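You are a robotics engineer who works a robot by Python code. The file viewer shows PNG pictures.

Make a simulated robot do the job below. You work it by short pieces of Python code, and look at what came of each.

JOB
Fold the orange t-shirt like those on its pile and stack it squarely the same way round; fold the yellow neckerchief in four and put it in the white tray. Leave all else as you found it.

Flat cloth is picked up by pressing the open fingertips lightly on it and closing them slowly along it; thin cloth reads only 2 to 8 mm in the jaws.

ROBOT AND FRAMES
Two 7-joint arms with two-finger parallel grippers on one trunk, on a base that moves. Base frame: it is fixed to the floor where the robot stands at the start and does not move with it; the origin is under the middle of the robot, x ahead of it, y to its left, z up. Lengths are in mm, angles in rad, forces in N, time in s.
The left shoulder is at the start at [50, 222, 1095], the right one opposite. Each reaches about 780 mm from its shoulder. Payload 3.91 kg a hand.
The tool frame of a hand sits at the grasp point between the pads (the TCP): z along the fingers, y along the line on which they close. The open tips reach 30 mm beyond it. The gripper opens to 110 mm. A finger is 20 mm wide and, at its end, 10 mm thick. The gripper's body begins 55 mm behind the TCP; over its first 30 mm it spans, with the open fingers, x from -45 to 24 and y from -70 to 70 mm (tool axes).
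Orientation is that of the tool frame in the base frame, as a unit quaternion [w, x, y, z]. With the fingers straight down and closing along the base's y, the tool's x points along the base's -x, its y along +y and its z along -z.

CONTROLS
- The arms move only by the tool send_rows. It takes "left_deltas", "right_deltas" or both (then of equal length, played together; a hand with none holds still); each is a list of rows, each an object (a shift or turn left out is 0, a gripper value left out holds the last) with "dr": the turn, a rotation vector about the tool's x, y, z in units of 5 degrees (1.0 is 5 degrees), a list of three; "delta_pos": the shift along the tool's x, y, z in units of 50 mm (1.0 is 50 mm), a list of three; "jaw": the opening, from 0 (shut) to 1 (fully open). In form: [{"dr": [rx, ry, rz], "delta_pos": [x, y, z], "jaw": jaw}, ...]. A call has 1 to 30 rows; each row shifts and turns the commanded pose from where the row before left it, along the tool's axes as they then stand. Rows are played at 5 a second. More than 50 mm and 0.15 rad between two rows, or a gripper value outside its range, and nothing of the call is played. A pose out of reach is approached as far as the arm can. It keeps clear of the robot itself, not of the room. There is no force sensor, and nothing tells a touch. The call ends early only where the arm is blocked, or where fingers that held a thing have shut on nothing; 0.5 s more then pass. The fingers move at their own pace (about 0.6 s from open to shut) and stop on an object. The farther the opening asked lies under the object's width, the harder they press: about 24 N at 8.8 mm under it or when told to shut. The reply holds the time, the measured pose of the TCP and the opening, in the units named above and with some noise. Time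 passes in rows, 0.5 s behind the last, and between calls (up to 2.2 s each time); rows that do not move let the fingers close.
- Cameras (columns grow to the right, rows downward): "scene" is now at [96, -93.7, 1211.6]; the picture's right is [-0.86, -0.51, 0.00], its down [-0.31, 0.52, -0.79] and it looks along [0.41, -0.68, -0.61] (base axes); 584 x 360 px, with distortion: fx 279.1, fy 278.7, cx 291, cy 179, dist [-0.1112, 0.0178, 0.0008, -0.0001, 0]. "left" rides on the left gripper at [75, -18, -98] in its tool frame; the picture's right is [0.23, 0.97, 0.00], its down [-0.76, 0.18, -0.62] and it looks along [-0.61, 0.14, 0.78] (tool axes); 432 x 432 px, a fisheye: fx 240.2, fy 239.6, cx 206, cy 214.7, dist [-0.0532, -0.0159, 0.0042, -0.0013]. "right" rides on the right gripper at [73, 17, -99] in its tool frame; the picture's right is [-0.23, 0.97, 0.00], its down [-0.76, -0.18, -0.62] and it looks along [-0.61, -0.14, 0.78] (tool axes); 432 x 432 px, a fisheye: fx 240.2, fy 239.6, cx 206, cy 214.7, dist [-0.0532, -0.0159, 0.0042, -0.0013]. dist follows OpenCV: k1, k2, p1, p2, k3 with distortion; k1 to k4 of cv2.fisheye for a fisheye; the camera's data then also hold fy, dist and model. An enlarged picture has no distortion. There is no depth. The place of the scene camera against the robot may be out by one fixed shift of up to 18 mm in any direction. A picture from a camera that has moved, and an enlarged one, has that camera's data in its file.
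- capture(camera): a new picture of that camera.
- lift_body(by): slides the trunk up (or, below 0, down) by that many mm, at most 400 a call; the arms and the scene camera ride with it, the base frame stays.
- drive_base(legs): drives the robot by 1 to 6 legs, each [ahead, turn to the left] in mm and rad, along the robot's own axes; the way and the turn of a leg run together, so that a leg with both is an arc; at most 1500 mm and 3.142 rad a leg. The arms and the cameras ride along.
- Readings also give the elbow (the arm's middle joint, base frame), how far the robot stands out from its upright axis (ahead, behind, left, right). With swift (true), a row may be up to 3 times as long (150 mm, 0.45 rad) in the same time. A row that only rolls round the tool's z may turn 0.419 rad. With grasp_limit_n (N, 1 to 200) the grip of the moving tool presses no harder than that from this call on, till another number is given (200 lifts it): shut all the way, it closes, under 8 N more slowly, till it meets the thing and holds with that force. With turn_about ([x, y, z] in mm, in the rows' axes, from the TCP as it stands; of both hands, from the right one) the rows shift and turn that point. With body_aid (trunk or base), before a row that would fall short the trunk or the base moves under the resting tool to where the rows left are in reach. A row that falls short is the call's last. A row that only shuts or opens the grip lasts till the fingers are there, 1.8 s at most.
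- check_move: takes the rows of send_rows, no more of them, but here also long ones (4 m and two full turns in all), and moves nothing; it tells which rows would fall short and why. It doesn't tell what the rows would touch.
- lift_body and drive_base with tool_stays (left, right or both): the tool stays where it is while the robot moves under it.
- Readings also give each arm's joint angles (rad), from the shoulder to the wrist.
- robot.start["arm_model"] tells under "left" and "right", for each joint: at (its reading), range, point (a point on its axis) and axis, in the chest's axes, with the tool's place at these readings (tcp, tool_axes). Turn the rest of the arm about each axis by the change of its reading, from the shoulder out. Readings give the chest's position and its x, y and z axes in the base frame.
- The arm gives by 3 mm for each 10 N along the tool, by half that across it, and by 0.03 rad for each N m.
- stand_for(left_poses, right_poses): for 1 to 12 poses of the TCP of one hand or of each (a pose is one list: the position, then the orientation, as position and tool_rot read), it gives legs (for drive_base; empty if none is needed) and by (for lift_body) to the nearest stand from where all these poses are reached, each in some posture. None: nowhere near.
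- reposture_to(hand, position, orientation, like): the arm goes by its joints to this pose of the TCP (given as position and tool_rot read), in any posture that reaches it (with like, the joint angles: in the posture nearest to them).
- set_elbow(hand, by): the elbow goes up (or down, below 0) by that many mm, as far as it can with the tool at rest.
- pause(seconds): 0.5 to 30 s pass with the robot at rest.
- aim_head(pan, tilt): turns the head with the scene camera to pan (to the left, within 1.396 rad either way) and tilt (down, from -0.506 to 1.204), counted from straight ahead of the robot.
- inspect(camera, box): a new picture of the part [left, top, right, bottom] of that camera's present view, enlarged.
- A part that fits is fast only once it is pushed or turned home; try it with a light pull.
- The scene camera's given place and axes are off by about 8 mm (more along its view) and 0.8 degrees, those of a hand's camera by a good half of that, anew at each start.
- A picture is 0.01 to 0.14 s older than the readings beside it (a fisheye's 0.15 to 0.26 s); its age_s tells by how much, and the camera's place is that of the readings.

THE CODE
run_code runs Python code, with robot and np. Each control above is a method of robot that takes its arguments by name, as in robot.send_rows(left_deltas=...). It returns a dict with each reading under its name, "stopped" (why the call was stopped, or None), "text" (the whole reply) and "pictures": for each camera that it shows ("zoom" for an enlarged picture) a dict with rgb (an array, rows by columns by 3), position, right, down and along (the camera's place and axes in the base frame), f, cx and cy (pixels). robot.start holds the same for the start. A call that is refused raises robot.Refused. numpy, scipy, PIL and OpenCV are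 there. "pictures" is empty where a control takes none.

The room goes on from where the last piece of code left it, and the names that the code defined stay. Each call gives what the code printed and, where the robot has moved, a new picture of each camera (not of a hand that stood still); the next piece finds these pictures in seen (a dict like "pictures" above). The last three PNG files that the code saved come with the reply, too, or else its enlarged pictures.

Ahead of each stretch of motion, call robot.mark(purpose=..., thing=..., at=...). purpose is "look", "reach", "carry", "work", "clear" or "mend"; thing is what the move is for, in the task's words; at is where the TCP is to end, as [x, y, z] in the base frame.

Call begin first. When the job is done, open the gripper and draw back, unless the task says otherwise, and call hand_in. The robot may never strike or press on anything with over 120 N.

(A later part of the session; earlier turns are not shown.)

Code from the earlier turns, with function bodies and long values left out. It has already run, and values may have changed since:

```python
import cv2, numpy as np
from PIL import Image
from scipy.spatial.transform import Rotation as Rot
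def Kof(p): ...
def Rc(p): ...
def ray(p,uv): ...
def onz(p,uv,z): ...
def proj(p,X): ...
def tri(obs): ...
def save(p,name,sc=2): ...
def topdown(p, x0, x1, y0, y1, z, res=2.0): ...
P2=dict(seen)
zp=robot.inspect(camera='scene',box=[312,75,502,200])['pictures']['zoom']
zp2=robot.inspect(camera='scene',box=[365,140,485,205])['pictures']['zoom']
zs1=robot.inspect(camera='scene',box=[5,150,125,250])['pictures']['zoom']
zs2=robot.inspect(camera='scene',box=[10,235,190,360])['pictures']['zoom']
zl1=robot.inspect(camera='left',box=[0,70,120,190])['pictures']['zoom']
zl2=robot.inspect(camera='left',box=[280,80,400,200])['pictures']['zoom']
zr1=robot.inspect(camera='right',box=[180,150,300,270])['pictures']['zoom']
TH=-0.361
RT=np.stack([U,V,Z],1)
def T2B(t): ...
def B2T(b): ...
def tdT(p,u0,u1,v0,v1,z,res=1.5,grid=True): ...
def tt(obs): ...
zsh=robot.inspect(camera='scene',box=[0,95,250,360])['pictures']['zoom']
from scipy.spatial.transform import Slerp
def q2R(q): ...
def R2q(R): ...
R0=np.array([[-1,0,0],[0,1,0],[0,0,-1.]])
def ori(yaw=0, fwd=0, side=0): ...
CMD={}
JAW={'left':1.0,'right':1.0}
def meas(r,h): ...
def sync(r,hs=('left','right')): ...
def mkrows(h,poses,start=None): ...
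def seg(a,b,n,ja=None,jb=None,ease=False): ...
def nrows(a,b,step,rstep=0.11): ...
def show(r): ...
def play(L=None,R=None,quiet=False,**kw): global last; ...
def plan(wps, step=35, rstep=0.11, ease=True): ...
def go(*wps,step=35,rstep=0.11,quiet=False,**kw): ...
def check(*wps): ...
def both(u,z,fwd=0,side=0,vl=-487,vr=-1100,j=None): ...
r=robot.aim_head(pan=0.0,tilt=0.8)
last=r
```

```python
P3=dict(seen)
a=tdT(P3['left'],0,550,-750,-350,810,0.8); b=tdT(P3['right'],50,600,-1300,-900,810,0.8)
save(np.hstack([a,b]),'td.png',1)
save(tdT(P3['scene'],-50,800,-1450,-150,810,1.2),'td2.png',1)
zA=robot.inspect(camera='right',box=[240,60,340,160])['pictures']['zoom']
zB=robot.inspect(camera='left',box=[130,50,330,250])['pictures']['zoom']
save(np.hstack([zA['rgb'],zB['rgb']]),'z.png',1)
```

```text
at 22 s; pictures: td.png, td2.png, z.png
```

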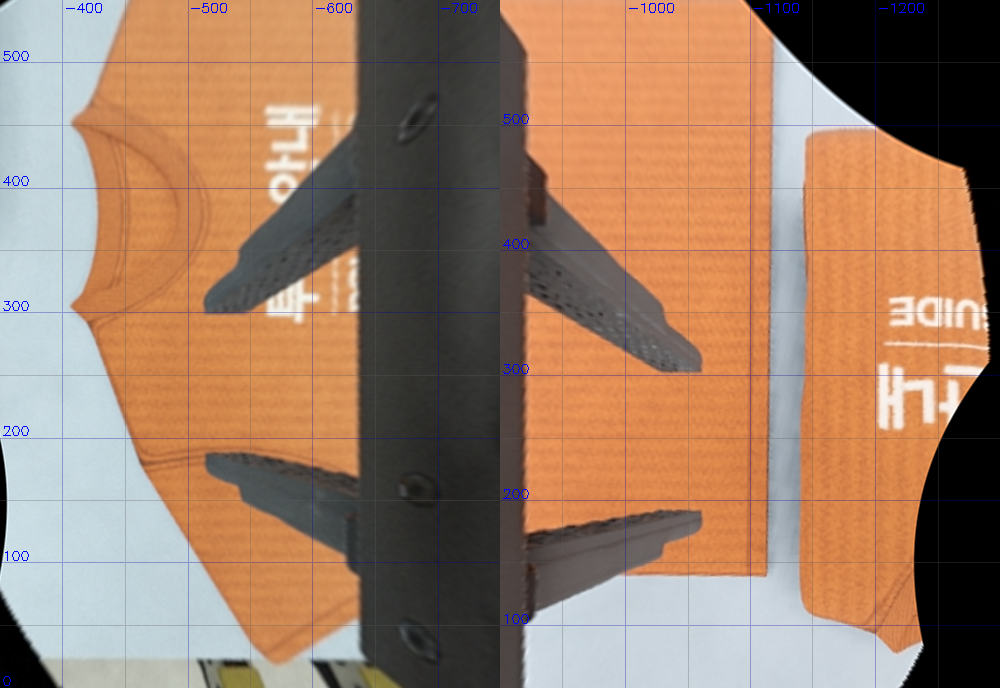

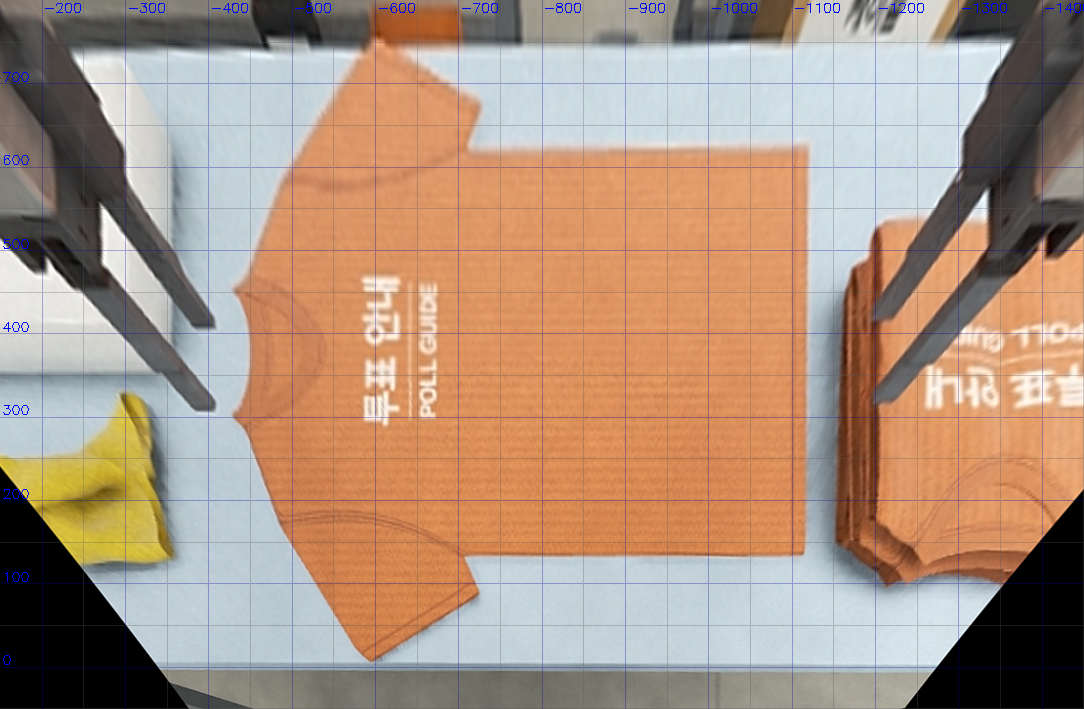

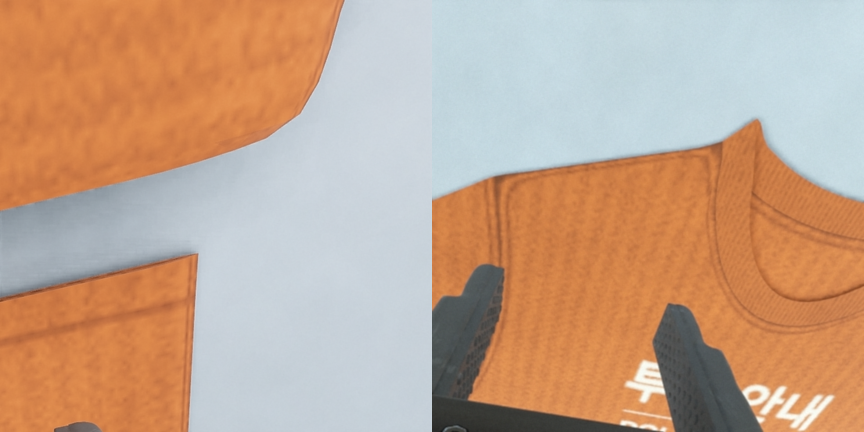

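```python
zC=robot.inspect(camera='scene',box=[70,95,190,169])['pictures']['zoom']
zD=robot.inspect(camera='scene',box=[110,180,280,285])['pictures']['zoom']
zE=robot.inspect(camera='scene',box=[370,75,590-6,220])['pictures']['zoom']
zF=robot.inspect(camera='left',box=[270,60,420,210])['pictures']['zoom']
zG=robot.inspect(camera='right',box=[120,120,300,300])['pictures']['zoom']
zH=robot.inspect(camera='left',box=[110,110,300,300])['pictures']['zoom']
Image.fromarray(np.vstack([np.hstack([zC['rgb'],zD['rgb']])])).save('a.png')
Image.fromarray(zE['rgb']).save('b.png')
Image.fromarray(np.hstack([zF['rgb'],zG['rgb'],zH['rgb']])).save('c.png')
print(zC['rgb'].shape,zD['rgb'].shape,zE['rgb'].shape)
```

```text
(359, 584, 3) (359, 584, 3) (359, 584, 3)
at 22 s; pictures: a.png, b.png, c.png
```

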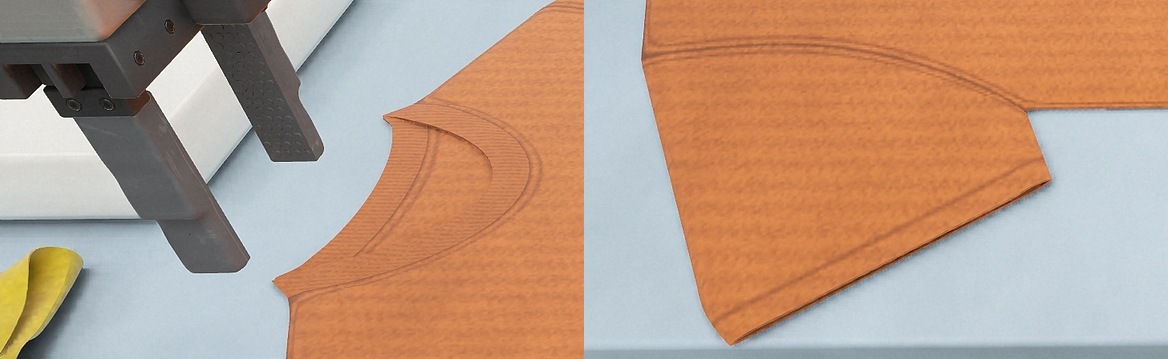

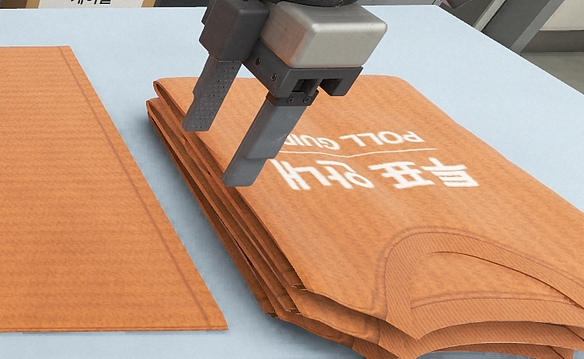

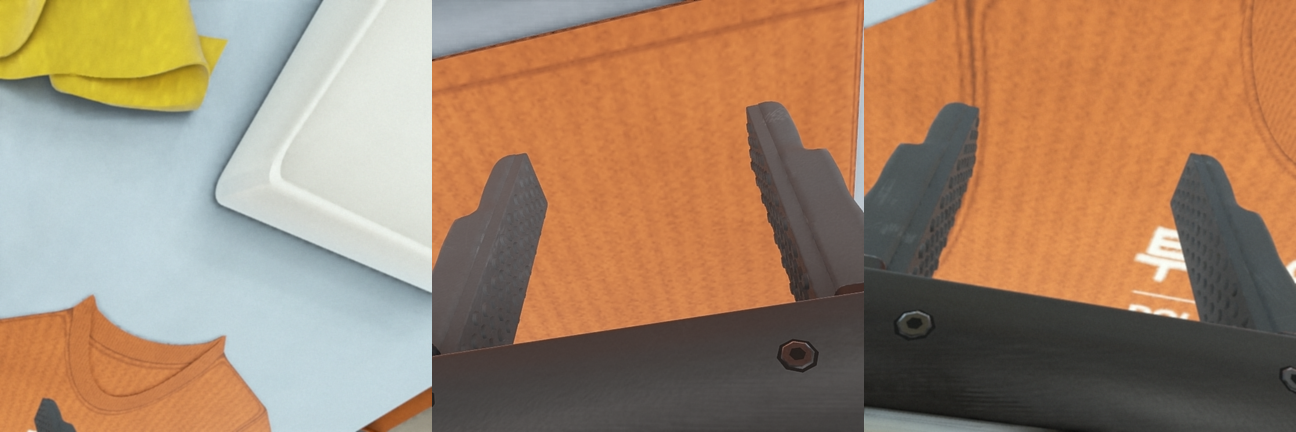

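```python
from scipy.optimize import least_squares
CORR={c:np.zeros(6) for c in ('scene','left','right')}
def fix(p,cam,par=None,corr=None):
    c=(corr or CORR)[cam]; Rp=Rc(par if par is not None else p)
    D=Rot.from_rotvec(Rp@c[:3]).as_matrix(); q=dict(p)
    for k in ('right','down','along'): q[k]=D@np.array(p[k],float)
    q['position']=np.array(p['position'],float)+Rp@c[3:]
    return q
S2,L2,R2_=P2['scene'],P2['left'],P2['right']; S3,L3,R3=P3['scene'],P3['left'],P3['right']
OB=[('HN',zl1,'left',L2,(285.5,337.5)),('HN',zr1,'right',R2_,(300.5,195)),('HN',zp,'scene',S2,(175,342)),('HN',zA,'right',R3,(197.5,254)),('HN',zE,'scene',S3,(228,329)),
('CN',zs1,'scene',S2,(85,268)),('CN',zB,'left',L3,(325,119)),('CN',zC,'scene',S3,(272,281)),('CN',zF,'left',L3,(93,294)),
('CF',zs1,'scene',S2,(183,94)),('CF',zC,'scene',S3,(383,117)),('CF',zF,'left',L3,(225,336)),
('SN',zl2,'left',L2,(210,394)),('SN',zs2,'scene',S2,(90,123)),('SN',zB,'left',L3,(62,176)),('SN',zD,'scene',S3,(58,61)),
('AP',zl2,'left',L2,(41,316)),('AP',zs2,'scene',S2,(465,60)),('AP',zD,'scene',S3,(443,109)),
('SL',zl2,'left',L2,(46,264)),('SL',zs2,'scene',S2,(494,108)),('SL',zD,'scene',S3,(466,180)),
('ST',zl2,'left',L2,(248,197)),('ST',zs2,'scene',S2,(222,343)),('ST',zD,'scene',S3,(147,345)),
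('PC',zl1,'left',L2,(158,281)),('PC',zr1,'right',R2_,(68,219)),('PC',zp2,'scene',S2,(308,220)),('PC',zE,'scene',S3,(417,338))]
def tipB(r,h,t): return np.array(r[h+'_position'])+q2R(r[h+'_tool_rot'])@np.array(t,float)
r3=last
FO=[('left',(0,32),zC,'scene',S3,(294.5,160.5)),('right',(0,-32),zE,'scene',S3,(193.5,130)),
('right',(10,-32),zG,'right',R3,(94,153)),('right',(-10,-32),zG,'right',R3,(115,203)),('right',(10,32),zG,'right',R3,(315,107)),
('left',(10,-32),zH,'left',L3,(115,108)),('left',(10,32),zH,'left',L3,(326,154)),('left',(-10,32),zH,'left',L3,(307,202))]
names=sorted({o[0] for o in OB})
X0=np.array([tri([(o[1],o[4]) for o in OB if o[0]==n])[0] for n in names])
def res(x,pr=False):
    corr={c:x[6*i:6*i+6]*[.01,.01,.01,1,1,1] for i,c in enumerate(('scene','left','right'))}
    zt,tz,hw=x[18:21]; X=x[21:].reshape(-1,3); out=[]
    for n,p,c,par,uv in OB:
        q=fix(p,c,par,corr); d=ray(q,uv)[0]; w=X[names.index(n)]-q['position']; e=w-d*(w@d); out+=list(e/1.0)
        if pr: print(n,c,'%.1f'%np.linalg.norm(e),end='; ')
    for h,(a,b),p,c,par,uv in FO:
        q=fix(p,c,par,corr); d=ray(q,uv)[0]; w=tipB(r3,h,(a*hw/10,b,tz))-q['position']; e=w-d*(w@d); out+=list(e/0.8)
        if pr: print(h,c,'%.1f'%np.linalg.norm(e),end='; ')
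    for i,s in enumerate((1,.55,.55)): out+=list(x[6*i:6*i+3]/(0.9*s))+list(x[6*i+3:6*i+6]/(6*s))
    out+=[(tz-30)/1.5,(hw-10)/1.]
    for n,xx in zip(names,X):
        if n!='PC': out.append((xx[2]-zt)/1.5)
    return np.array(out)
sol=least_squares(res,np.r_[np.zeros(18),803,30,10,X0.ravel()]); x=sol.x; res(x,True)
print(); print(x[:18].reshape(3,6),x[18:21])
cov=np.linalg.inv(sol.jac.T@sol.jac); print('sd zt',np.sqrt(cov[18,18]))
for n,xx in zip(names,x[21:].reshape(-1,3)): print(n,B2T(xx))
for i,c in enumerate(('scene','left','right')): CORR[c]=x[6*i:6*i+6]*[.01,.01,.01,1,1,1]
```

```text
HN left 1.1; HN right 0.1; HN scene 0.1; HN right 0.5; HN scene 1.4; CN scene 0.2; CN left 0.4; CN scene 0.6; CN left 0.5; CF scene 0.7; CF scene 0.6; CF left 1.0; SN left 1.8; SN scene 1.5; SN left 0.3; SN scene 0.7; AP left 0.3; AP scene 0.7; AP scene 1.0; SL left 0.6; SL scene 1.1; SL scene 0.5; ST left 0.1; ST scene 1.1; ST scene 1.0; PC left 0.5; PC right 0.1; PC scene 0.3; PC scene 0.8; left scene 0.2; right scene 1.9; right right 0.1; right right 0.3; right right 0.2; left left 1.1; left left 0.5; left left 1.0; 
[[ 0.5 -0.8  0.6 -1.7  5.4 -3.1]
 [ 1.1 -0.5 -0.3  0.8  6.9  1.2]
 [ 0.1  0.1 -0.2 -0.7 -0.7 -0.5]] [801.   30.6   9.3]
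sd zt 1.6125212838425333
AP [ 135.2 -699.2  801.4]
CF [ 466.6 -410.4  801.3]
CN [ 311.4 -409.3  801. ]
HN [  135.8 -1111.8   801.1]
PC [   95.  -1213.4   839.6]
SL [  90.  -717.2  801.5]
SN [ 176.4 -469.4  799.7]
ST [   6.7 -583.1  801.2]
at 22 s; pictures: none, as the robot has not moved
```

```python
def cap(cam):
    p=robot.capture(camera=cam)['pictures'][cam]; return fix(p,cam)
def zoom(cam,box):
    par=robot.capture(camera=cam)['pictures'][cam]
    z=robot.inspect(camera=cam,box=box)['pictures']['zoom']; return fix(z,cam,par)
def tz_(p,uv,z): return B2T(onz(p,uv,z))
save(tdT(fix(S3,'scene'),-50,800,-1450,-150,801,1.2),'td2.png',1)
save(tdT(fix(zp,'scene',S2),30,520,-1500,-1080,850,0.6),'td.png',1)
print('HF',tz_(fix(zE,'scene',S3),(69,46),801))
print('pile far left corner',tt([(fix(zE,'scene',S3),(154,83)),(fix(R3,'right'),(17,163))]))
print('pile near left corner',tt([(fix(zE,'scene',S3),(306,288)),(fix(zA,'right',R3),(299,114)),(fix(zr1,'right',R2_),(235,278))]))
print('print corner',tt([(fix(zE,'scene',S3),(288,190)),(fix(R3,'right'),(155,42))]))
```

```text
HF [[  635.6 -1120.2   801. ]]
pile far left corner (array([  442.7, -1150.3,   849.3]), [1.2, 1.2])
pile near left corner (array([  133. , -1149.9,   852.2]), [1.6, 1.7, 0.2])
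print corner (array([  251.8, -1198.8,   850.3]), [0.3, 0.3])
at 22 s; pictures: td2.png, td.png
```

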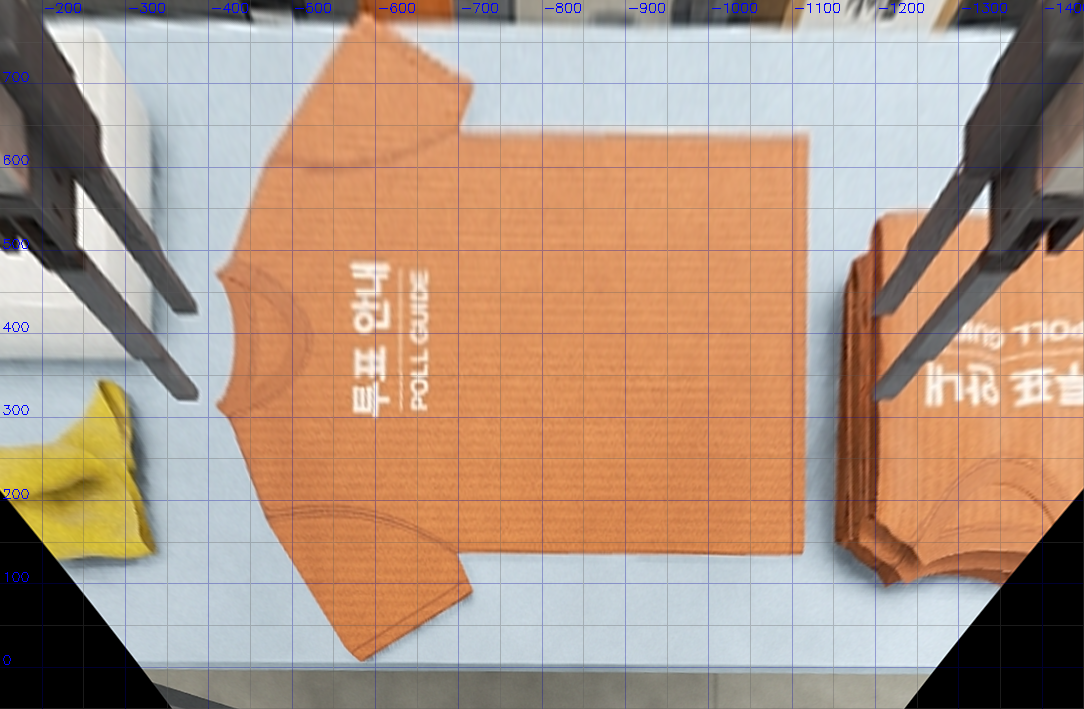

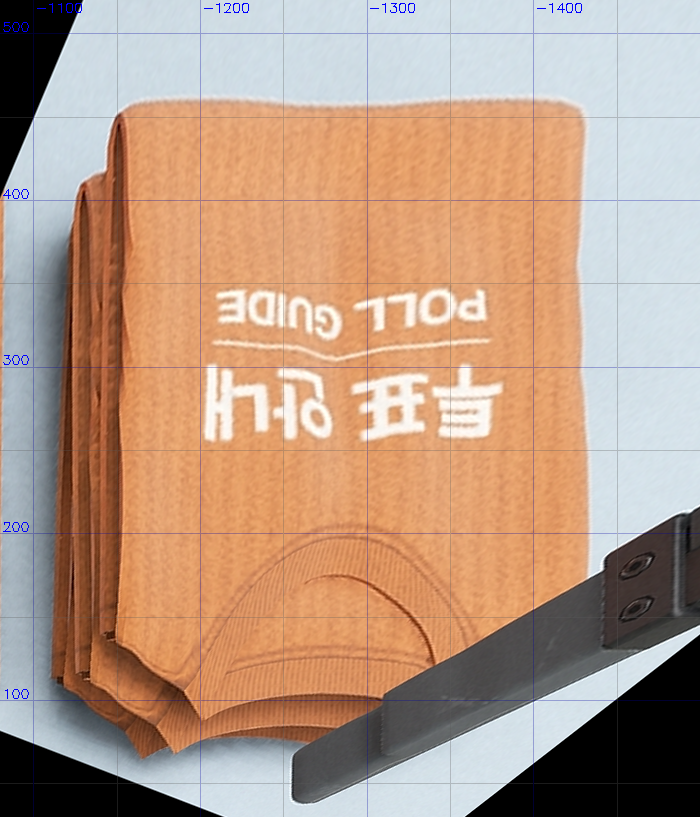

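```python
VL,VR=-471,-1097
def pose2(uL,uR,z,fwd=0,vl=None,vr=None,j=None,side=0):
    d=dict(left=([uL,VL if vl is None else vl,z],ori(-90,fwd,-side)),right=([uR,VR if vr is None else vr,z],ori(90,fwd,side)))
    if j is not None: d={h:v+(j,) for h,v in d.items()}
    return d
robot.mark(purpose='reach',thing='orange t-shirt',at=[float(a) for a in T2B([248,VL,828])])
r=go(dict(pose2(248,246,865),n=3),dict(pose2(248,246,840),n=2),dict(pose2(248,246,828),n=3))
```

```text
left at [ 247.9 -471.3  865.4] err [-0.1 -0.3 37.4] rot err 0.002 gap 64.0 q [1.489, 0.798, -1.566, 1.182, 1.538, -1.503, -1.173] elbow [ -24.7 -379.2 1076. ]
right at [  242.8 -1098.    881.6] err [-3.2 -1.  53.6] rot err 0.003 gap 63.8 q [-1.161, 2.564, 0.696, 1.23, 2.157, -1.138, -1.218] elbow [  -11.8 -1174.9  1182. ]
t 23.0 base [-302. -793.] hd -0.013 chest [-300.2 -798.1 1094.4] stopped None
at 23 s; pictures: scene, right, left
```

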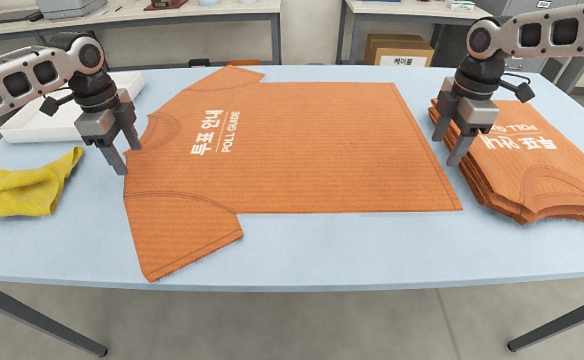

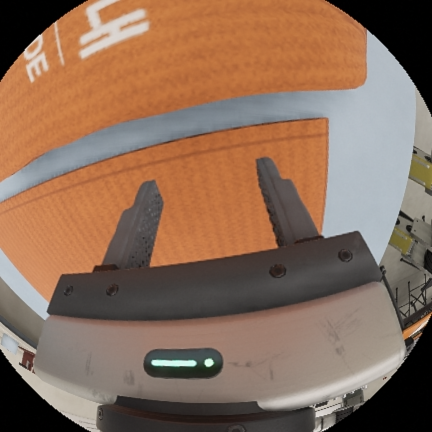

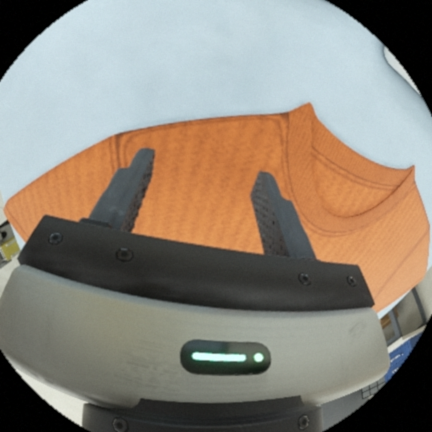

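```python
print(r['text'])
AM=robot.start['arm_model']
def fk(h,q):
    m=AM[h]; R=np.eye(3); t=np.zeros(3); pts=[]
    for i in range(7):
        a=np.array(m['axis'][i],float); a/=np.linalg.norm(a); p=np.array(m['point'][i],float)
        pts.append(R@p+t)
        Ri=Rot.from_rotvec(a*(q[i]-m['at'][i])).as_matrix()
        t=R@(p-Ri@p)+t; R=R@Ri
    return R@np.array(m['tcp'])+t, R@np.array(m['tool_axes']).T, pts
def chest(r): return B2T(r['chest position']), RT.T@np.array(r['chest axes']).T
def ik(h,pose,q0,ch=None,w=0.5):
    c,C=ch or chest(last); p=C.T@(np.array(pose[0],float)-c); R=C.T@pose[1]
    lo,hi=np.array(AM[h]['range']).T
    def f(q):
        a,A,_=fk(h,q); return np.r_[a-p,200*Rot.from_matrix(A.T@R).as_rotvec(),w*(q-q0)]
    s=least_squares(f,np.clip(q0,lo+.02,hi-.02),bounds=(lo+.01,hi-.01)); a,A,pts=fk(h,s.x)
    return s.x,np.linalg.norm(s.fun[:6]),c+C@pts[3]
print(fk('right',r['right_joint angles'])[0],chest(r)[1].T@(meas(r,'right')[0]-chest(r)[0]))
np.set_printoptions(precision=2)
for q0 in ([1.5,.8,1.566,1.18,-1.54,-1.5,1.17],[1.5,.8,-1.566,1.18,1.54,-1.5,-1.17],[1.5,.8,-1.566,1.18,1.54,-1.5,1.17]):
    print(ik('right',([243,-1098,900],ori(90)),np.array(q0)))
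```

```text
t: 23.0
left_position: [327.4, -908.5, 865.4]
left_tool_rot: [-0.001, 0.822, 0.569, 0.0]
left_finger_gap: 64.0
left_joint angles: [1.489, 0.798, -1.566, 1.182, 1.538, -1.503, -1.173]
left_elbow: [105.0, -726.0, 1076.0]
right_position: [101.3, -1493.0, 881.6]
right_tool_rot: [0.0, -0.57, 0.822, 0.0]
right_finger_gap: 63.8
right_joint angles: [-1.161, 2.564, 0.696, 1.23, 2.157, -1.138, -1.218]
right_elbow: [-164.0, -1475.0, 1182.0]
right hand out of reach, approached as far as the arm can: row 3 (row 3: joint 1, 2 at its end (1 is at the shoulder); short by 17.0 mm and 0.0 rad)
left joints allow a turn about the tool's z of: [1.745, -4.189]
right joints allow a turn about the tool's z of: [4.189, -1.745]
trunk travel left (down, up): [-337.0, 145.0]
robot x, y, heading: [-300.6, -1015.2, -0.374]
stands out: [600.0, 290.0, 480.0, 450.0]
chest position: [-300.7, -1020.6, 1094.4]
chest axes: [[0.9322, -0.3619, 0.0002], [0.3619, 0.9322, 0.0], [-0.0002, 0.0, 1.0]]
head pan, tilt: [-0.002, 0.799]
[ 545.5 -295.  -213.1] [ 545.7 -294.9 -212.9]
(array([ 2.18, -0.29,  2.56,  1.83, -1.45, -0.66,  2.99]), np.float64(109.40293489237014), array([  -5.33, -947.68, 1244.98]))
(array([ 1.55,  0.75, -1.56,  1.23,  1.56, -1.57, -1.1 ]), np.float64(0.00018573775909128438), array([  -22.63, -1211.06,  1090.66]))
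(array([ 1.56,  0.75, -1.56,  1.23,  1.56, -1.57, -1.1 ]), np.float64(0.004147940584094863), array([  -22.62, -1211.07,  1091.28]))
at 23 s; pictures: none, as the robot has not moved
```

```python
sync(r)
c,C=chest(r)
qa,e,_=ik('right',([200,-1098,1020],ori(90)),np.array(r['right_joint angles'])); print(qa,e)
qb,e,_=ik('right',([246,-1097,990],ori(90)),np.array([1.55,.75,-1.56,1.23,1.56,-1.57,-1.1])); print(qb,e)
for t in np.linspace(0,1,11):
    a,A,pts=fk('right',qa*(1-t)+qb*t); print(round(t,1),c+C@a,(C@A)[:,2],c+C@pts[3])
```

```text
[-0.81  2.47  0.71  1.4   2.2  -1.39 -1.16] 0.0005909019210726677
[ 1.71  0.71 -1.52  1.16  1.61 -1.75 -1.12] 0.00043543374835145886
0.0 [  199.98 -1097.99  1020.03] [-0.  0. -1.] [  -68.3  -1196.95  1249.59]
0.1 [  173.37 -1218.35  1063.26] [ 0.09 -0.04 -1.  ] [ -130.83 -1238.39  1258.28]
0.2 [  123.89 -1311.25  1071.26] [ 0.14 -0.03 -0.99] [ -187.9  -1272.46  1240.89]
0.3 [   77.02 -1368.    1042.74] [ 0.16  0.05 -0.99] [ -228.9  -1297.78  1202.4 ]
0.4 [   52.47 -1385.91   990.9 ] [ 0.16  0.17 -0.97] [ -246.43 -1313.34  1151.93]
0.5 [   57.81 -1368.34   935.91] [ 0.14  0.29 -0.95] [ -237.77 -1318.57  1100.94]
0.6 [   88.41 -1323.62   896.07] [ 0.09  0.39 -0.92] [ -205.44 -1313.38  1060.92]
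0.7 [  132.53 -1263.12   881.87] [ 0.02  0.42 -0.91] [ -156.66 -1298.17  1041.03]
0.8 [  178.03 -1198.9    895.11] [-0.04  0.37 -0.93] [ -101.77 -1273.73  1046.38]
0.9 [  216.96 -1141.28   932.38] [-0.06  0.23 -0.97] [  -52.14 -1241.23  1077.17]
1.0 [  245.98 -1096.98   990.03] [-0.  0. -1.] [  -17.96 -1202.09  1128.83]
at 23 s; pictures: none, as the robot has not moved
```

```python
robot.mark(purpose='mend',thing='orange t-shirt',at=[float(a) for a in T2B([246,-1097,990])])
r=go(dict(right=([215,-1098,1010],ori(90))),step=40)
def repost(h,pose,like=None):
    global last
    kw=dict(hand=h,position=[float(a) for a in T2B(pose[0])],orientation=[float(a) for a in R2q(RT@pose[1])])
    if like is not None: kw['like']=[float(a) for a in like]
    r=robot.reposture_to(**kw); last=r; CMD[h]=(np.array(pose[0],float),pose[1]); show(r); return r
try:
    r=repost('right',([246,-1097,990],ori(90)),qb); print(r['text'])
except robot.Refused as e: print('refused',e)
```

```text
left at [ 247.86 -471.34  865.7 ] err [0.  0.  0.3] rot err 0.002 gap 64.0 q [1.491, 0.798, -1.566, 1.183, 1.538, -1.503, -1.171] elbow [ -24.67 -379.15 1077.  ]
right at [  214.46 -1098.03  1010.6 ] err [-0.54 -0.03  0.6 ] rot err 0.008 gap 63.8 q [-0.866, 2.496, 0.728, 1.34, 2.192, -1.381, -1.176] elbow [  -57.04 -1190.91  1242.  ]
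t 24.2 base [-301.98 -792.97] hd -0.013 chest [-299.94 -798.08 1094.4 ] stopped None
left at [ 247.73 -471.28  865.2 ] err [-0.13  0.06 -0.2 ] rot err 0.003 gap 64.0 q [1.497, 0.798, -1.587, 1.183, 1.546, -1.489, -1.171] elbow [ -24.67 -379.15 1079.  ]
right at [  246.46 -1096.74   990.2 ] err [0.46 0.26 0.2 ] rot err 0.003 gap 63.8 q [1.728, 0.71, -1.553, 1.162, 1.632, -1.73, -1.119] elbow [  -17.69 -1201.7   1134.  ]
t 29.5 base [-301.98 -792.97] hd -0.013 chest [-300.01 -797.9  1096.2 ] stopped None
t: 29.5
left_position: [327.3, -908.4, 865.2]
left_tool_rot: [-0.001, 0.822, 0.57, 0.001]
left_finger_gap: 64.0
left_joint angles: [1.497, 0.798, -1.587, 1.183, 1.546, -1.489, -1.171]
left_elbow: [105.0, -726.0, 1079.0]
right_position: [105.2, -1493.1, 990.2]
right_tool_rot: [-0.001, -0.568, 0.823, -0.001]
right_finger_gap: 63.8
right_joint angles: [1.728, 0.71, -1.553, 1.162, 1.632, -1.73, -1.119]
right_elbow: [-179.0, -1498.0, 1134.0]
trunk travel left (down, up): [-337.0, 145.0]
robot x, y, heading: [-300.6, -1015.2, -0.374]
stands out: [600.0, 290.0, 480.0, 460.0]
chest position: [-300.5, -1020.5, 1096.2]
chest axes: [[0.9322, -0.3619, 0.0], [0.3619, 0.9322, -0.0001], [0.0, 0.0001, 1.0]]
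head pan, tilt: [-0.002, 0.799]
at 29 s; pictures: scene, right
```

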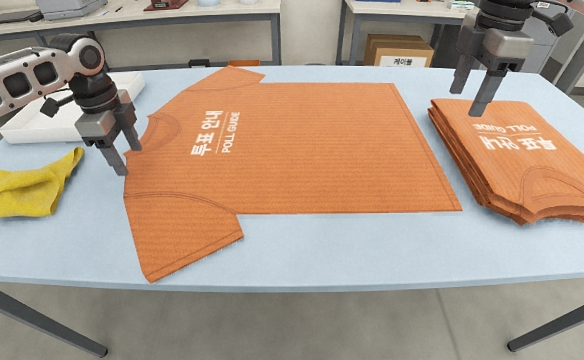

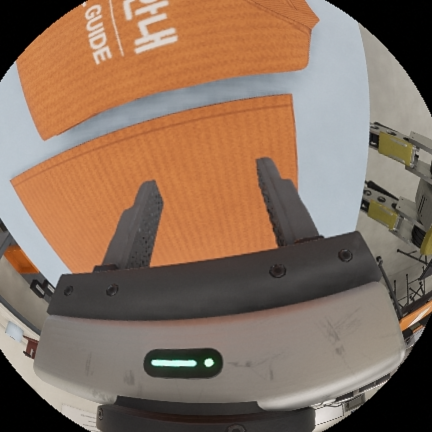

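```python
np.set_printoptions(precision=1)
def play(L=None,R=None,quiet=False,**kw):
    global last
    n=len(L or R)
    for i in range(0,n,30):
        a={}
        for h,P in (('left',L),('right',R)):
            if P: a[h+'_deltas']=mkrows(h,P[i:i+30])
        r=robot.send_rows(**a,**kw); last=r
        for h,P in (('left',L),('right',R)):
            if P:
                P_=P[i:i+30]; CMD[h]=(np.array(P_[-1][0],float),P_[-1][1])
                for x in P_:
                    if x[2] is not None: JAW[h]=x[2]
        extra=[l for l in r['text'].split('\n') if not l.startswith(('t:','left_','right_','trunk travel','robot x','stands out','chest ','head pan'))]
        if extra: print('NOTE',extra)
        if r['stopped'] or 'out of reach' in r['text']:
            print('STOPPED',r['stopped']); show(r); sync(r); return r
    if not quiet: show(r)
    return r
def chk(L=None,R=None):
    a={}
    for h,P in (('left',L),('right',R)):
        if P:
            k=int(np.ceil(len(P)/30)); Q=P[k-1::k]
            if Q[-1] is not P[-1]: Q=Q[:29]+[P[-1]]
            a[h+'_deltas']=mkrows(h,Q)
    r=robot.check_move(**a); print(r['text']); return r
robot.mark(purpose='reach',thing='orange t-shirt',at=[float(a) for a in T2B([248,VL,828])])
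r=go(dict(pose2(248,246,845),n=5),dict(pose2(248,246,828),n=3))
```

```text
NOTE ["left joints allow a turn about the tool's z of: [1.745, -4.189]", "right joints allow a turn about the tool's z of: [4.014, -1.745]"]
left at [ 247.5 -471.   832.3] err [-0.5 -0.   4.3] rot err 0.006 gap 63.9 q [1.433, 0.784, -1.588, 1.157, 1.525, -1.424, -1.182] elbow [ -23.6 -382.  1064. ]
right at [  245.7 -1097.    832.3] err [-0.3 -0.   4.3] rot err 0.006 gap 63.8 q [1.454, 0.717, -1.625, 1.176, 1.536, -1.415, -1.114] elbow [  -18.3 -1203.   1066. ]
t 31.3 base [-302.1 -793. ] hd -0.013 chest [-301.3 -798.2 1095.1] stopped None
at 31 s; pictures: scene, right, left
```

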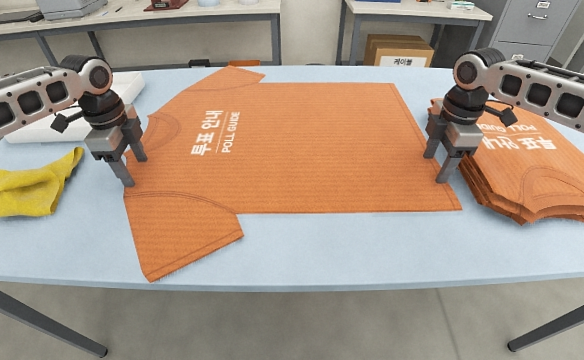

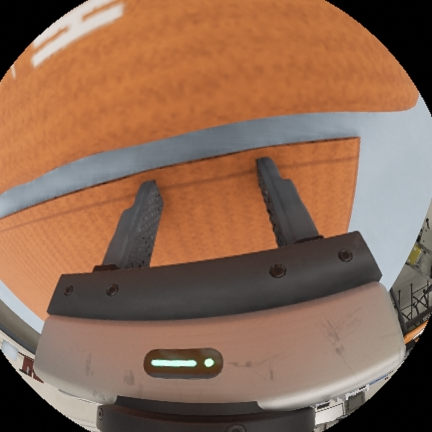

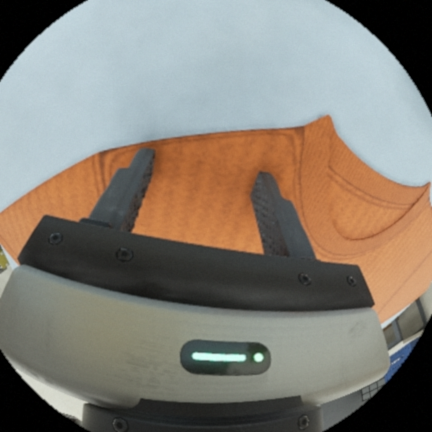

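```python
robot.mark(purpose='work',thing='orange t-shirt',at=[float(a) for a in T2B([248,VL,830])])
r=go(dict(pose2(248,246,829.5,j=0.55),n=1),dict(pose2(248,246,829.5,j=0.0),n=11),dict(pose2(248,246,829.5,j=0.0),n=1))
a=zoom('right',[130,90,290,250]); b=zoom('left',[130,90,290,250])
save(np.hstack([a['rgb'],b['rgb']]),'z.png',1)
```

```text
NOTE ["left joints allow a turn about the tool's z of: [1.745, -4.189]", "right joints allow a turn about the tool's z of: [4.014, -1.745]"]
left at [ 248.4 -471.3  832.5] err [ 0.4 -0.3  3. ] rot err 0.006 gap 6.3 q [1.431, 0.784, -1.583, 1.157, 1.524, -1.426, -1.185] elbow [ -23.3 -382.9 1063. ]
right at [  246.6 -1096.3   832.5] err [0.6 0.7 3. ] rot err 0.006 gap 7.6 q [1.454, 0.717, -1.621, 1.176, 1.534, -1.417, -1.115] elbow [  -18.3 -1203.   1066. ]
t 40.6 base [-302. -793.] hd -0.013 chest [-300.8 -798.1 1094.8] stopped None
at 41 s; pictures: scene, right, left, z.png
```

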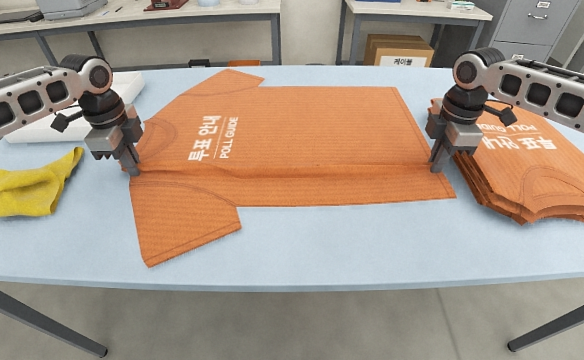

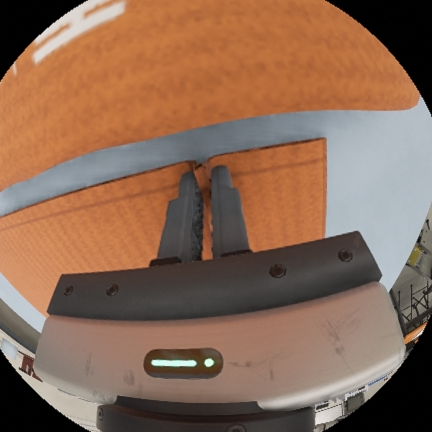

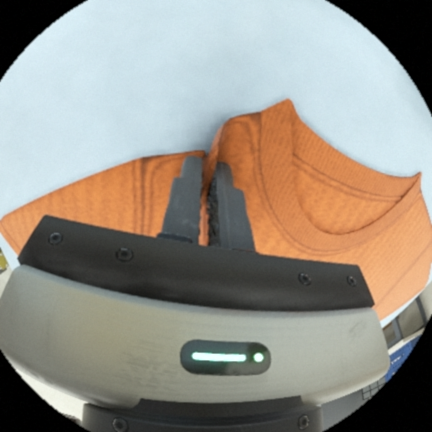

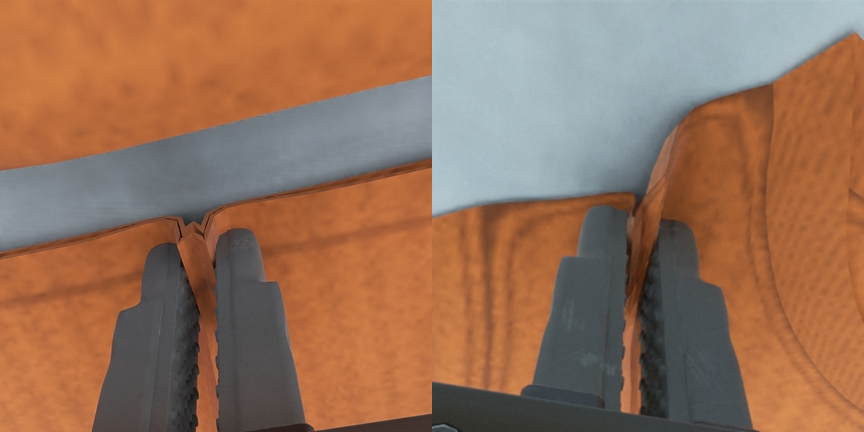

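```python
wps=[dict(pose2(248,246,860),n=2),dict(pose2(247,247,1000,8)),dict(pose2(190,190,1200,28)),dict(pose2(95,95,1345,45))]
L,R=plan(wps,step=32)
rr=chk(L,R)
if 'every row is in reach' in rr['text']:
    robot.mark(purpose='work',thing='orange t-shirt',at=[float(a) for a in T2B([95,VL,1345])])
    r=play(L,R)
```

```text
every row is in reach
NOTE ["left joints allow a turn about the tool's z of: [1.92, -4.014]", "right joints allow a turn about the tool's z of: [3.84, -2.094]"]
left at [  94.3 -470.2 1344.2] err [-0.7  0.8 -0.8] rot err 0.004 gap 6.0 q [2.489, 0.986, -1.347, 1.538, 1.632, -1.915, -0.991] elbow [-139.8 -340.3 1242. ]
right at [   95.1 -1096.7  1344.5] err [ 0.1  0.3 -0.5] rot err 0.006 gap 7.2 q [2.494, 0.923, -1.372, 1.557, 1.662, -1.876, -0.925] elbow [ -139.3 -1247.6  1254. ]
t 45.2 base [-301.9 -793.1] hd -0.013 chest [-299.8 -798.  1095.8] stopped None
at 45 s; pictures: scene, right, left
```

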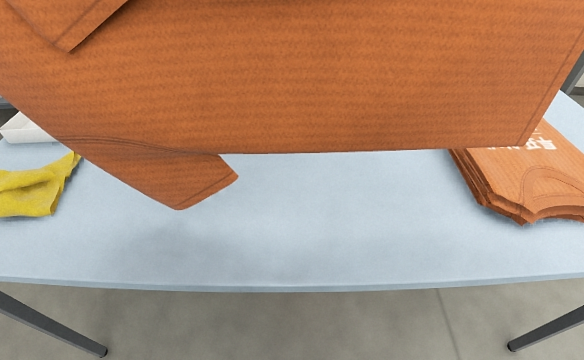

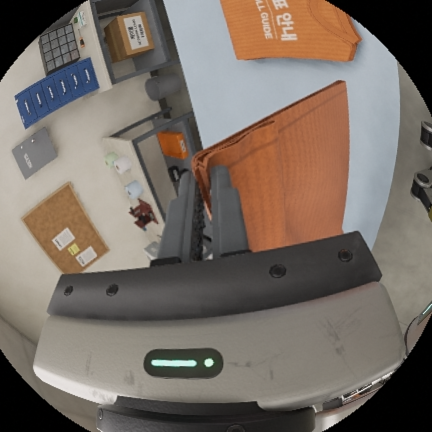

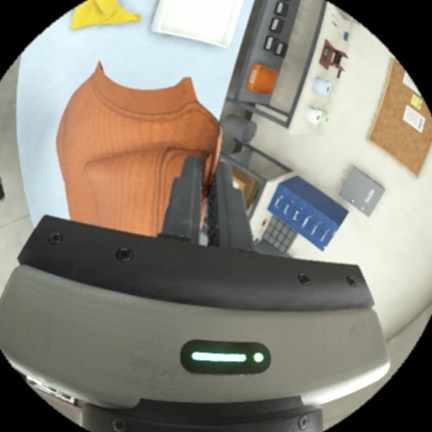

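```python
S=cap('scene');Rr=cap('right');Ll=cap('left')
X,e=tt([(S,(527,146)),(Rr,(345,80))]); print('hem bottom',X,e)
def onu(p,uv,u):
    d=ray(p,uv)@RT; o=B2T(p['position']); return o+d*((u-o[0])/d[:,0])[:,None]
def onv(p,uv,v):
    d=ray(p,uv)@RT; o=B2T(p['position']); return o+d*((v-o[1])/d[:,1])[:,None]
print(onu(S,[(177,210),(238,176),(219,154),(69,53)],X[0]))
print('flap hem corner',onv(Rr,[(275,120),(197,152)],-1113))
zpile=zoom('right',[215,0,375,110])
save(tdT(zpile,30,520,-1500,-1080,850,0.6),'td.png',1)
save(Ll,'l.png',2)
```

```text
hem bottom [  111.2 -1118.1   975.9] [3.5, 3.5]
[[ 111.2 -612.   845.7]
 [ 111.2 -723.3  921.2]
 [ 111.2 -704.2  962.1]
 [ 111.2 -571.1 1103.6]]
flap hem corner [[  110.9 -1113.   1246. ]
 [  127.5 -1113.   1316.2]]
at 47 s; pictures: td.png, l.png
```

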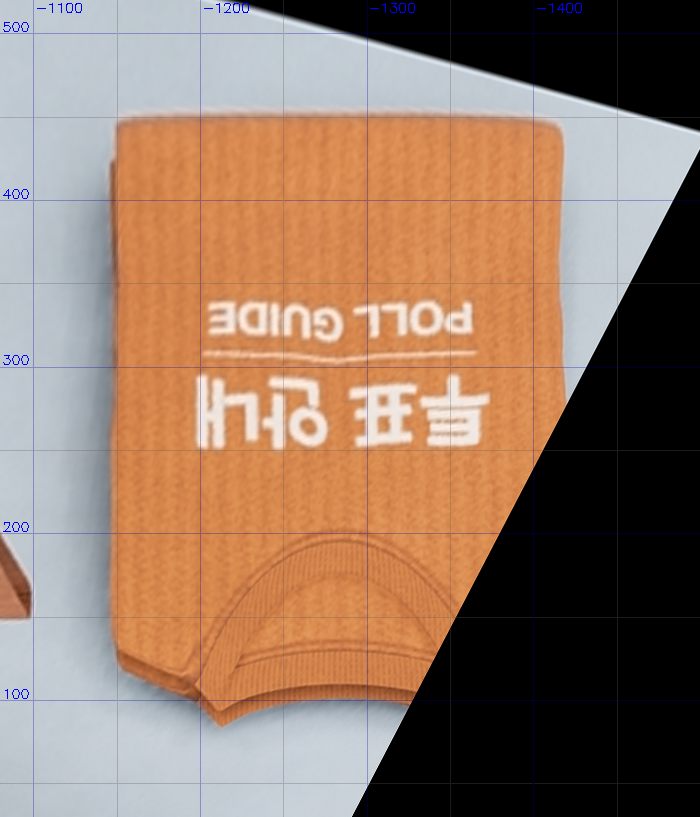

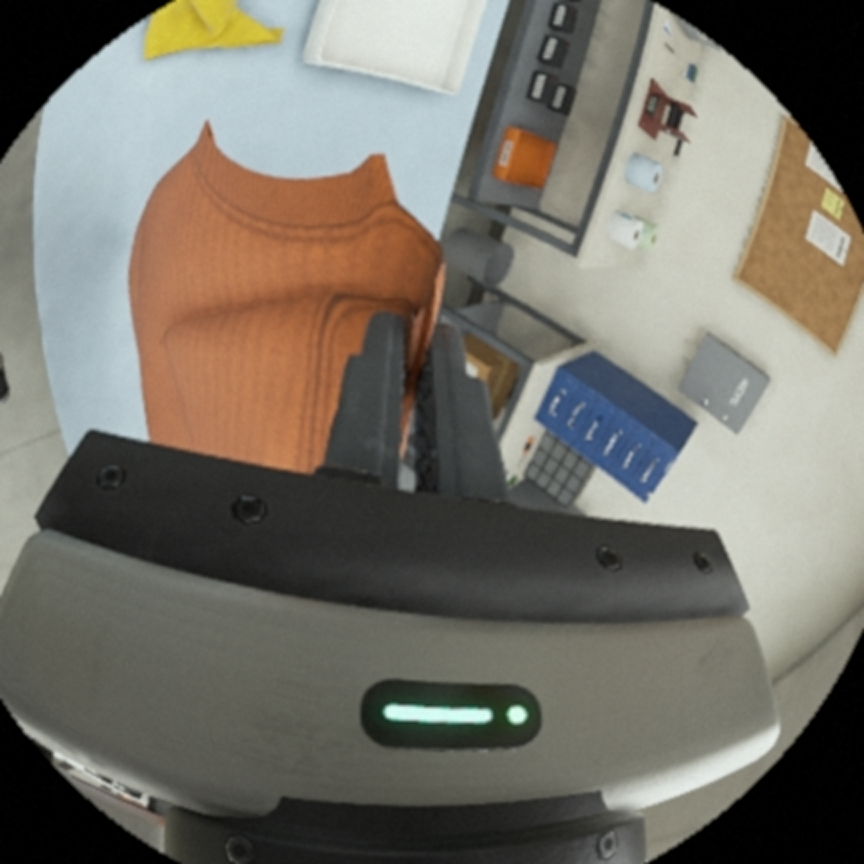

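```python
wps=[dict(pose2(100,100,1308,45)),dict(pose2(140,140,1278,43)),dict(pose2(375,375,1056,35))]
L,R=plan(wps,step=25)
rr=chk(L,R)
if 'every row is in reach' in rr['text']:
    robot.mark(purpose='work',thing='orange t-shirt',at=[float(a) for a in T2B([375,VL,1056])])
    r=play(L,R)
```

```text
every row is in reach
NOTE ["left joints allow a turn about the tool's z of: [1.745, -4.189]", "right joints allow a turn about the tool's z of: [4.189, -1.745]"]
left at [ 374.2 -470.7 1055.7] err [-0.8  0.3 -0.3] rot err 0.003 gap 6.0 q [1.805, 0.686, -1.597, 0.972, 1.471, -1.19, -1.255] elbow [ -10.3 -405.8 1151. ]
right at [  374.7 -1096.9  1055.7] err [-0.3  0.1 -0.3] rot err 0.006 gap 7.2 q [1.81, 0.616, -1.613, 0.983, 1.459, -1.183, -1.187] elbow [   -5.9 -1179.1  1155. ]
t 51.5 base [-301.9 -793.1] hd -0.013 chest [-299.9 -798.1 1095.4] stopped None
at 52 s; pictures: scene, right, left
```

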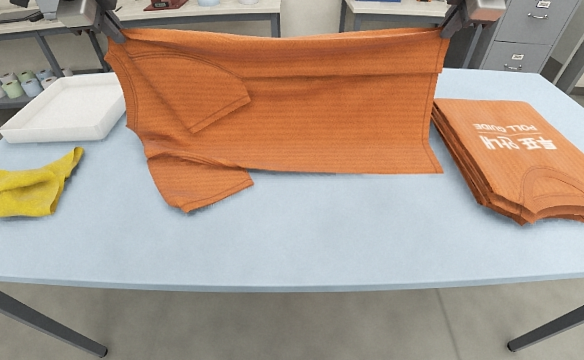

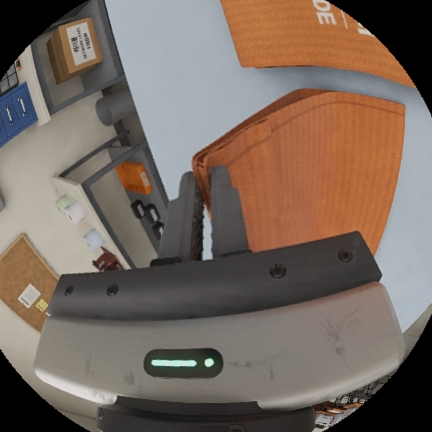

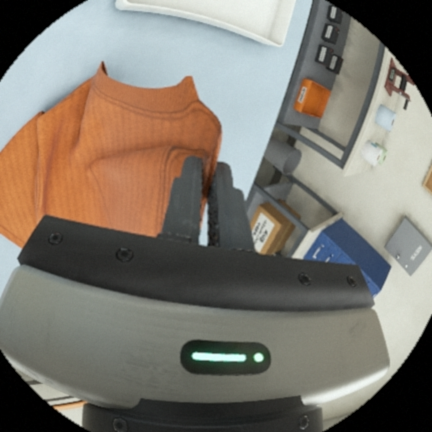

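```python
S=cap('scene');Rr=cap('right');Ll=cap('left')
zs=zoom('scene',[90,20,330,225])
a=tdT(S,50,500,-1200,-350,802,1.0)
b=np.hstack([tdT(Ll,50,500,-775,-350,802,1.0),tdT(Rr,50,500,-1200,-775,802,1.0)])
save(np.vstack([a,b]),'td.png',1); save(zs,'z.png',2)
```

```text
at 52 s; pictures: td.png, z.png
```

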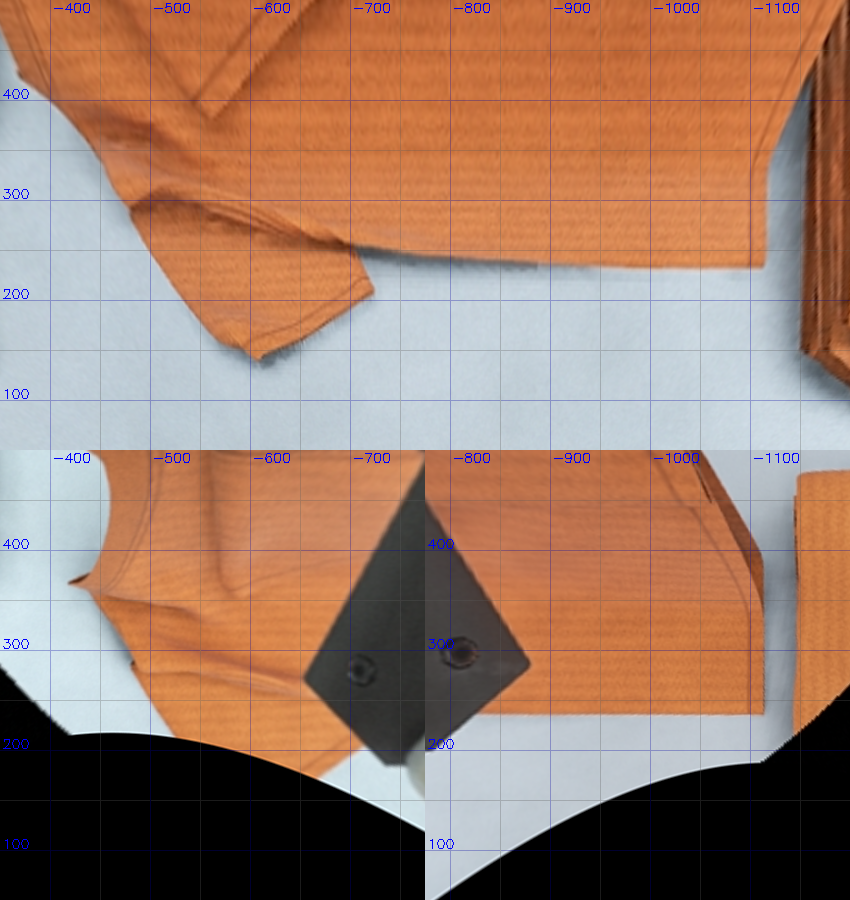

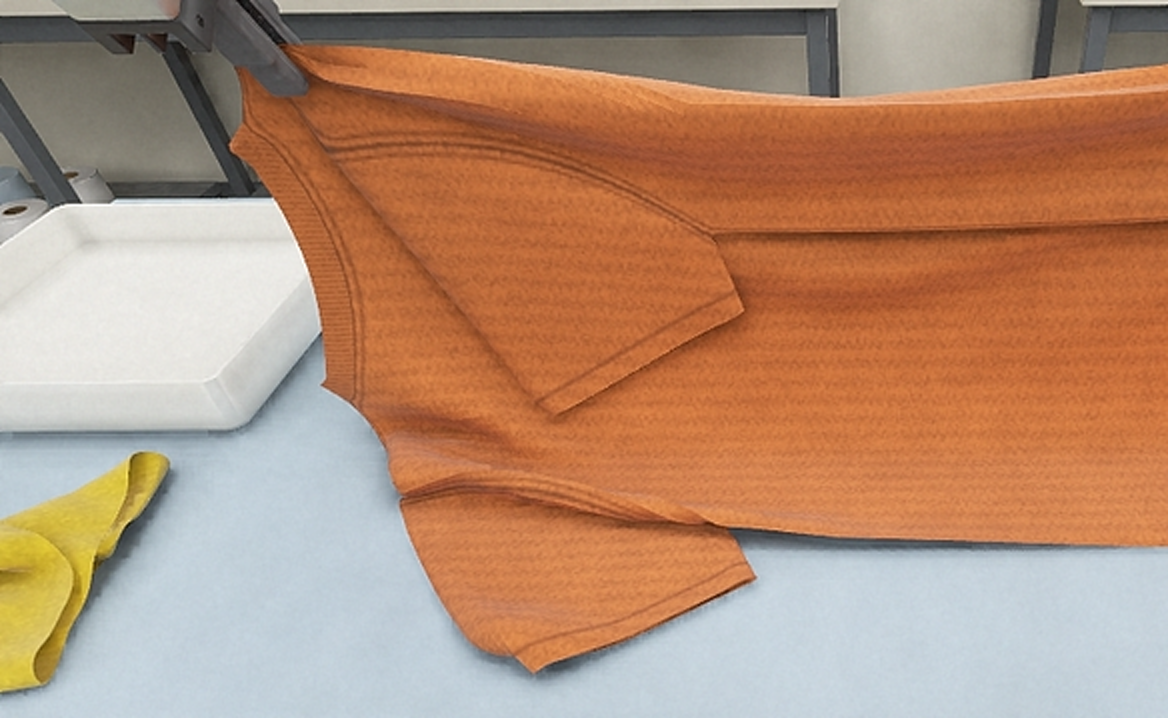

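```python
wps=[dict(pose2(462,462,1054,56))]
L,R=plan(wps,step=18,rstep=0.08)
rr=chk(L,R)
if 'every row is in reach' in rr['text']:
    robot.mark(purpose='work',thing='orange t-shirt',at=[float(a) for a in T2B([462,VL,1054])])
    r=play(L,R)
    S=cap('scene');Rr=cap('right');Ll=cap('left')
    zs=zoom('scene',[90,20,330,225])
    save(tdT(S,50,500,-1200,-350,802,1.0),'td.png',1); save(zs,'z.png',2)
```

```text
every row is in reach
NOTE ["left joints allow a turn about the tool's z of: [1.571, -4.363]", "right joints allow a turn about the tool's z of: [4.363, -1.745]"]
left at [ 461.2 -470.3 1053.9] err [-0.8  0.7 -0.1] rot err 0.003 gap 6.0 q [1.67, 0.531, -1.518, 0.677, 1.354, -0.74, -1.342] elbow [  18.4 -445.2 1123. ]
right at [  461.8 -1097.1  1054.4] err [-0.2 -0.1  0.4] rot err 0.003 gap 7.2 q [1.681, 0.459, -1.55, 0.679, 1.318, -0.742, -1.258] elbow [   20.9 -1136.9  1126. ]
t 53.8 base [-302.1 -793. ] hd -0.013 chest [-300.1 -798.  1095.5] stopped None
at 55 s; pictures: scene, right, left, td.png, z.png
```

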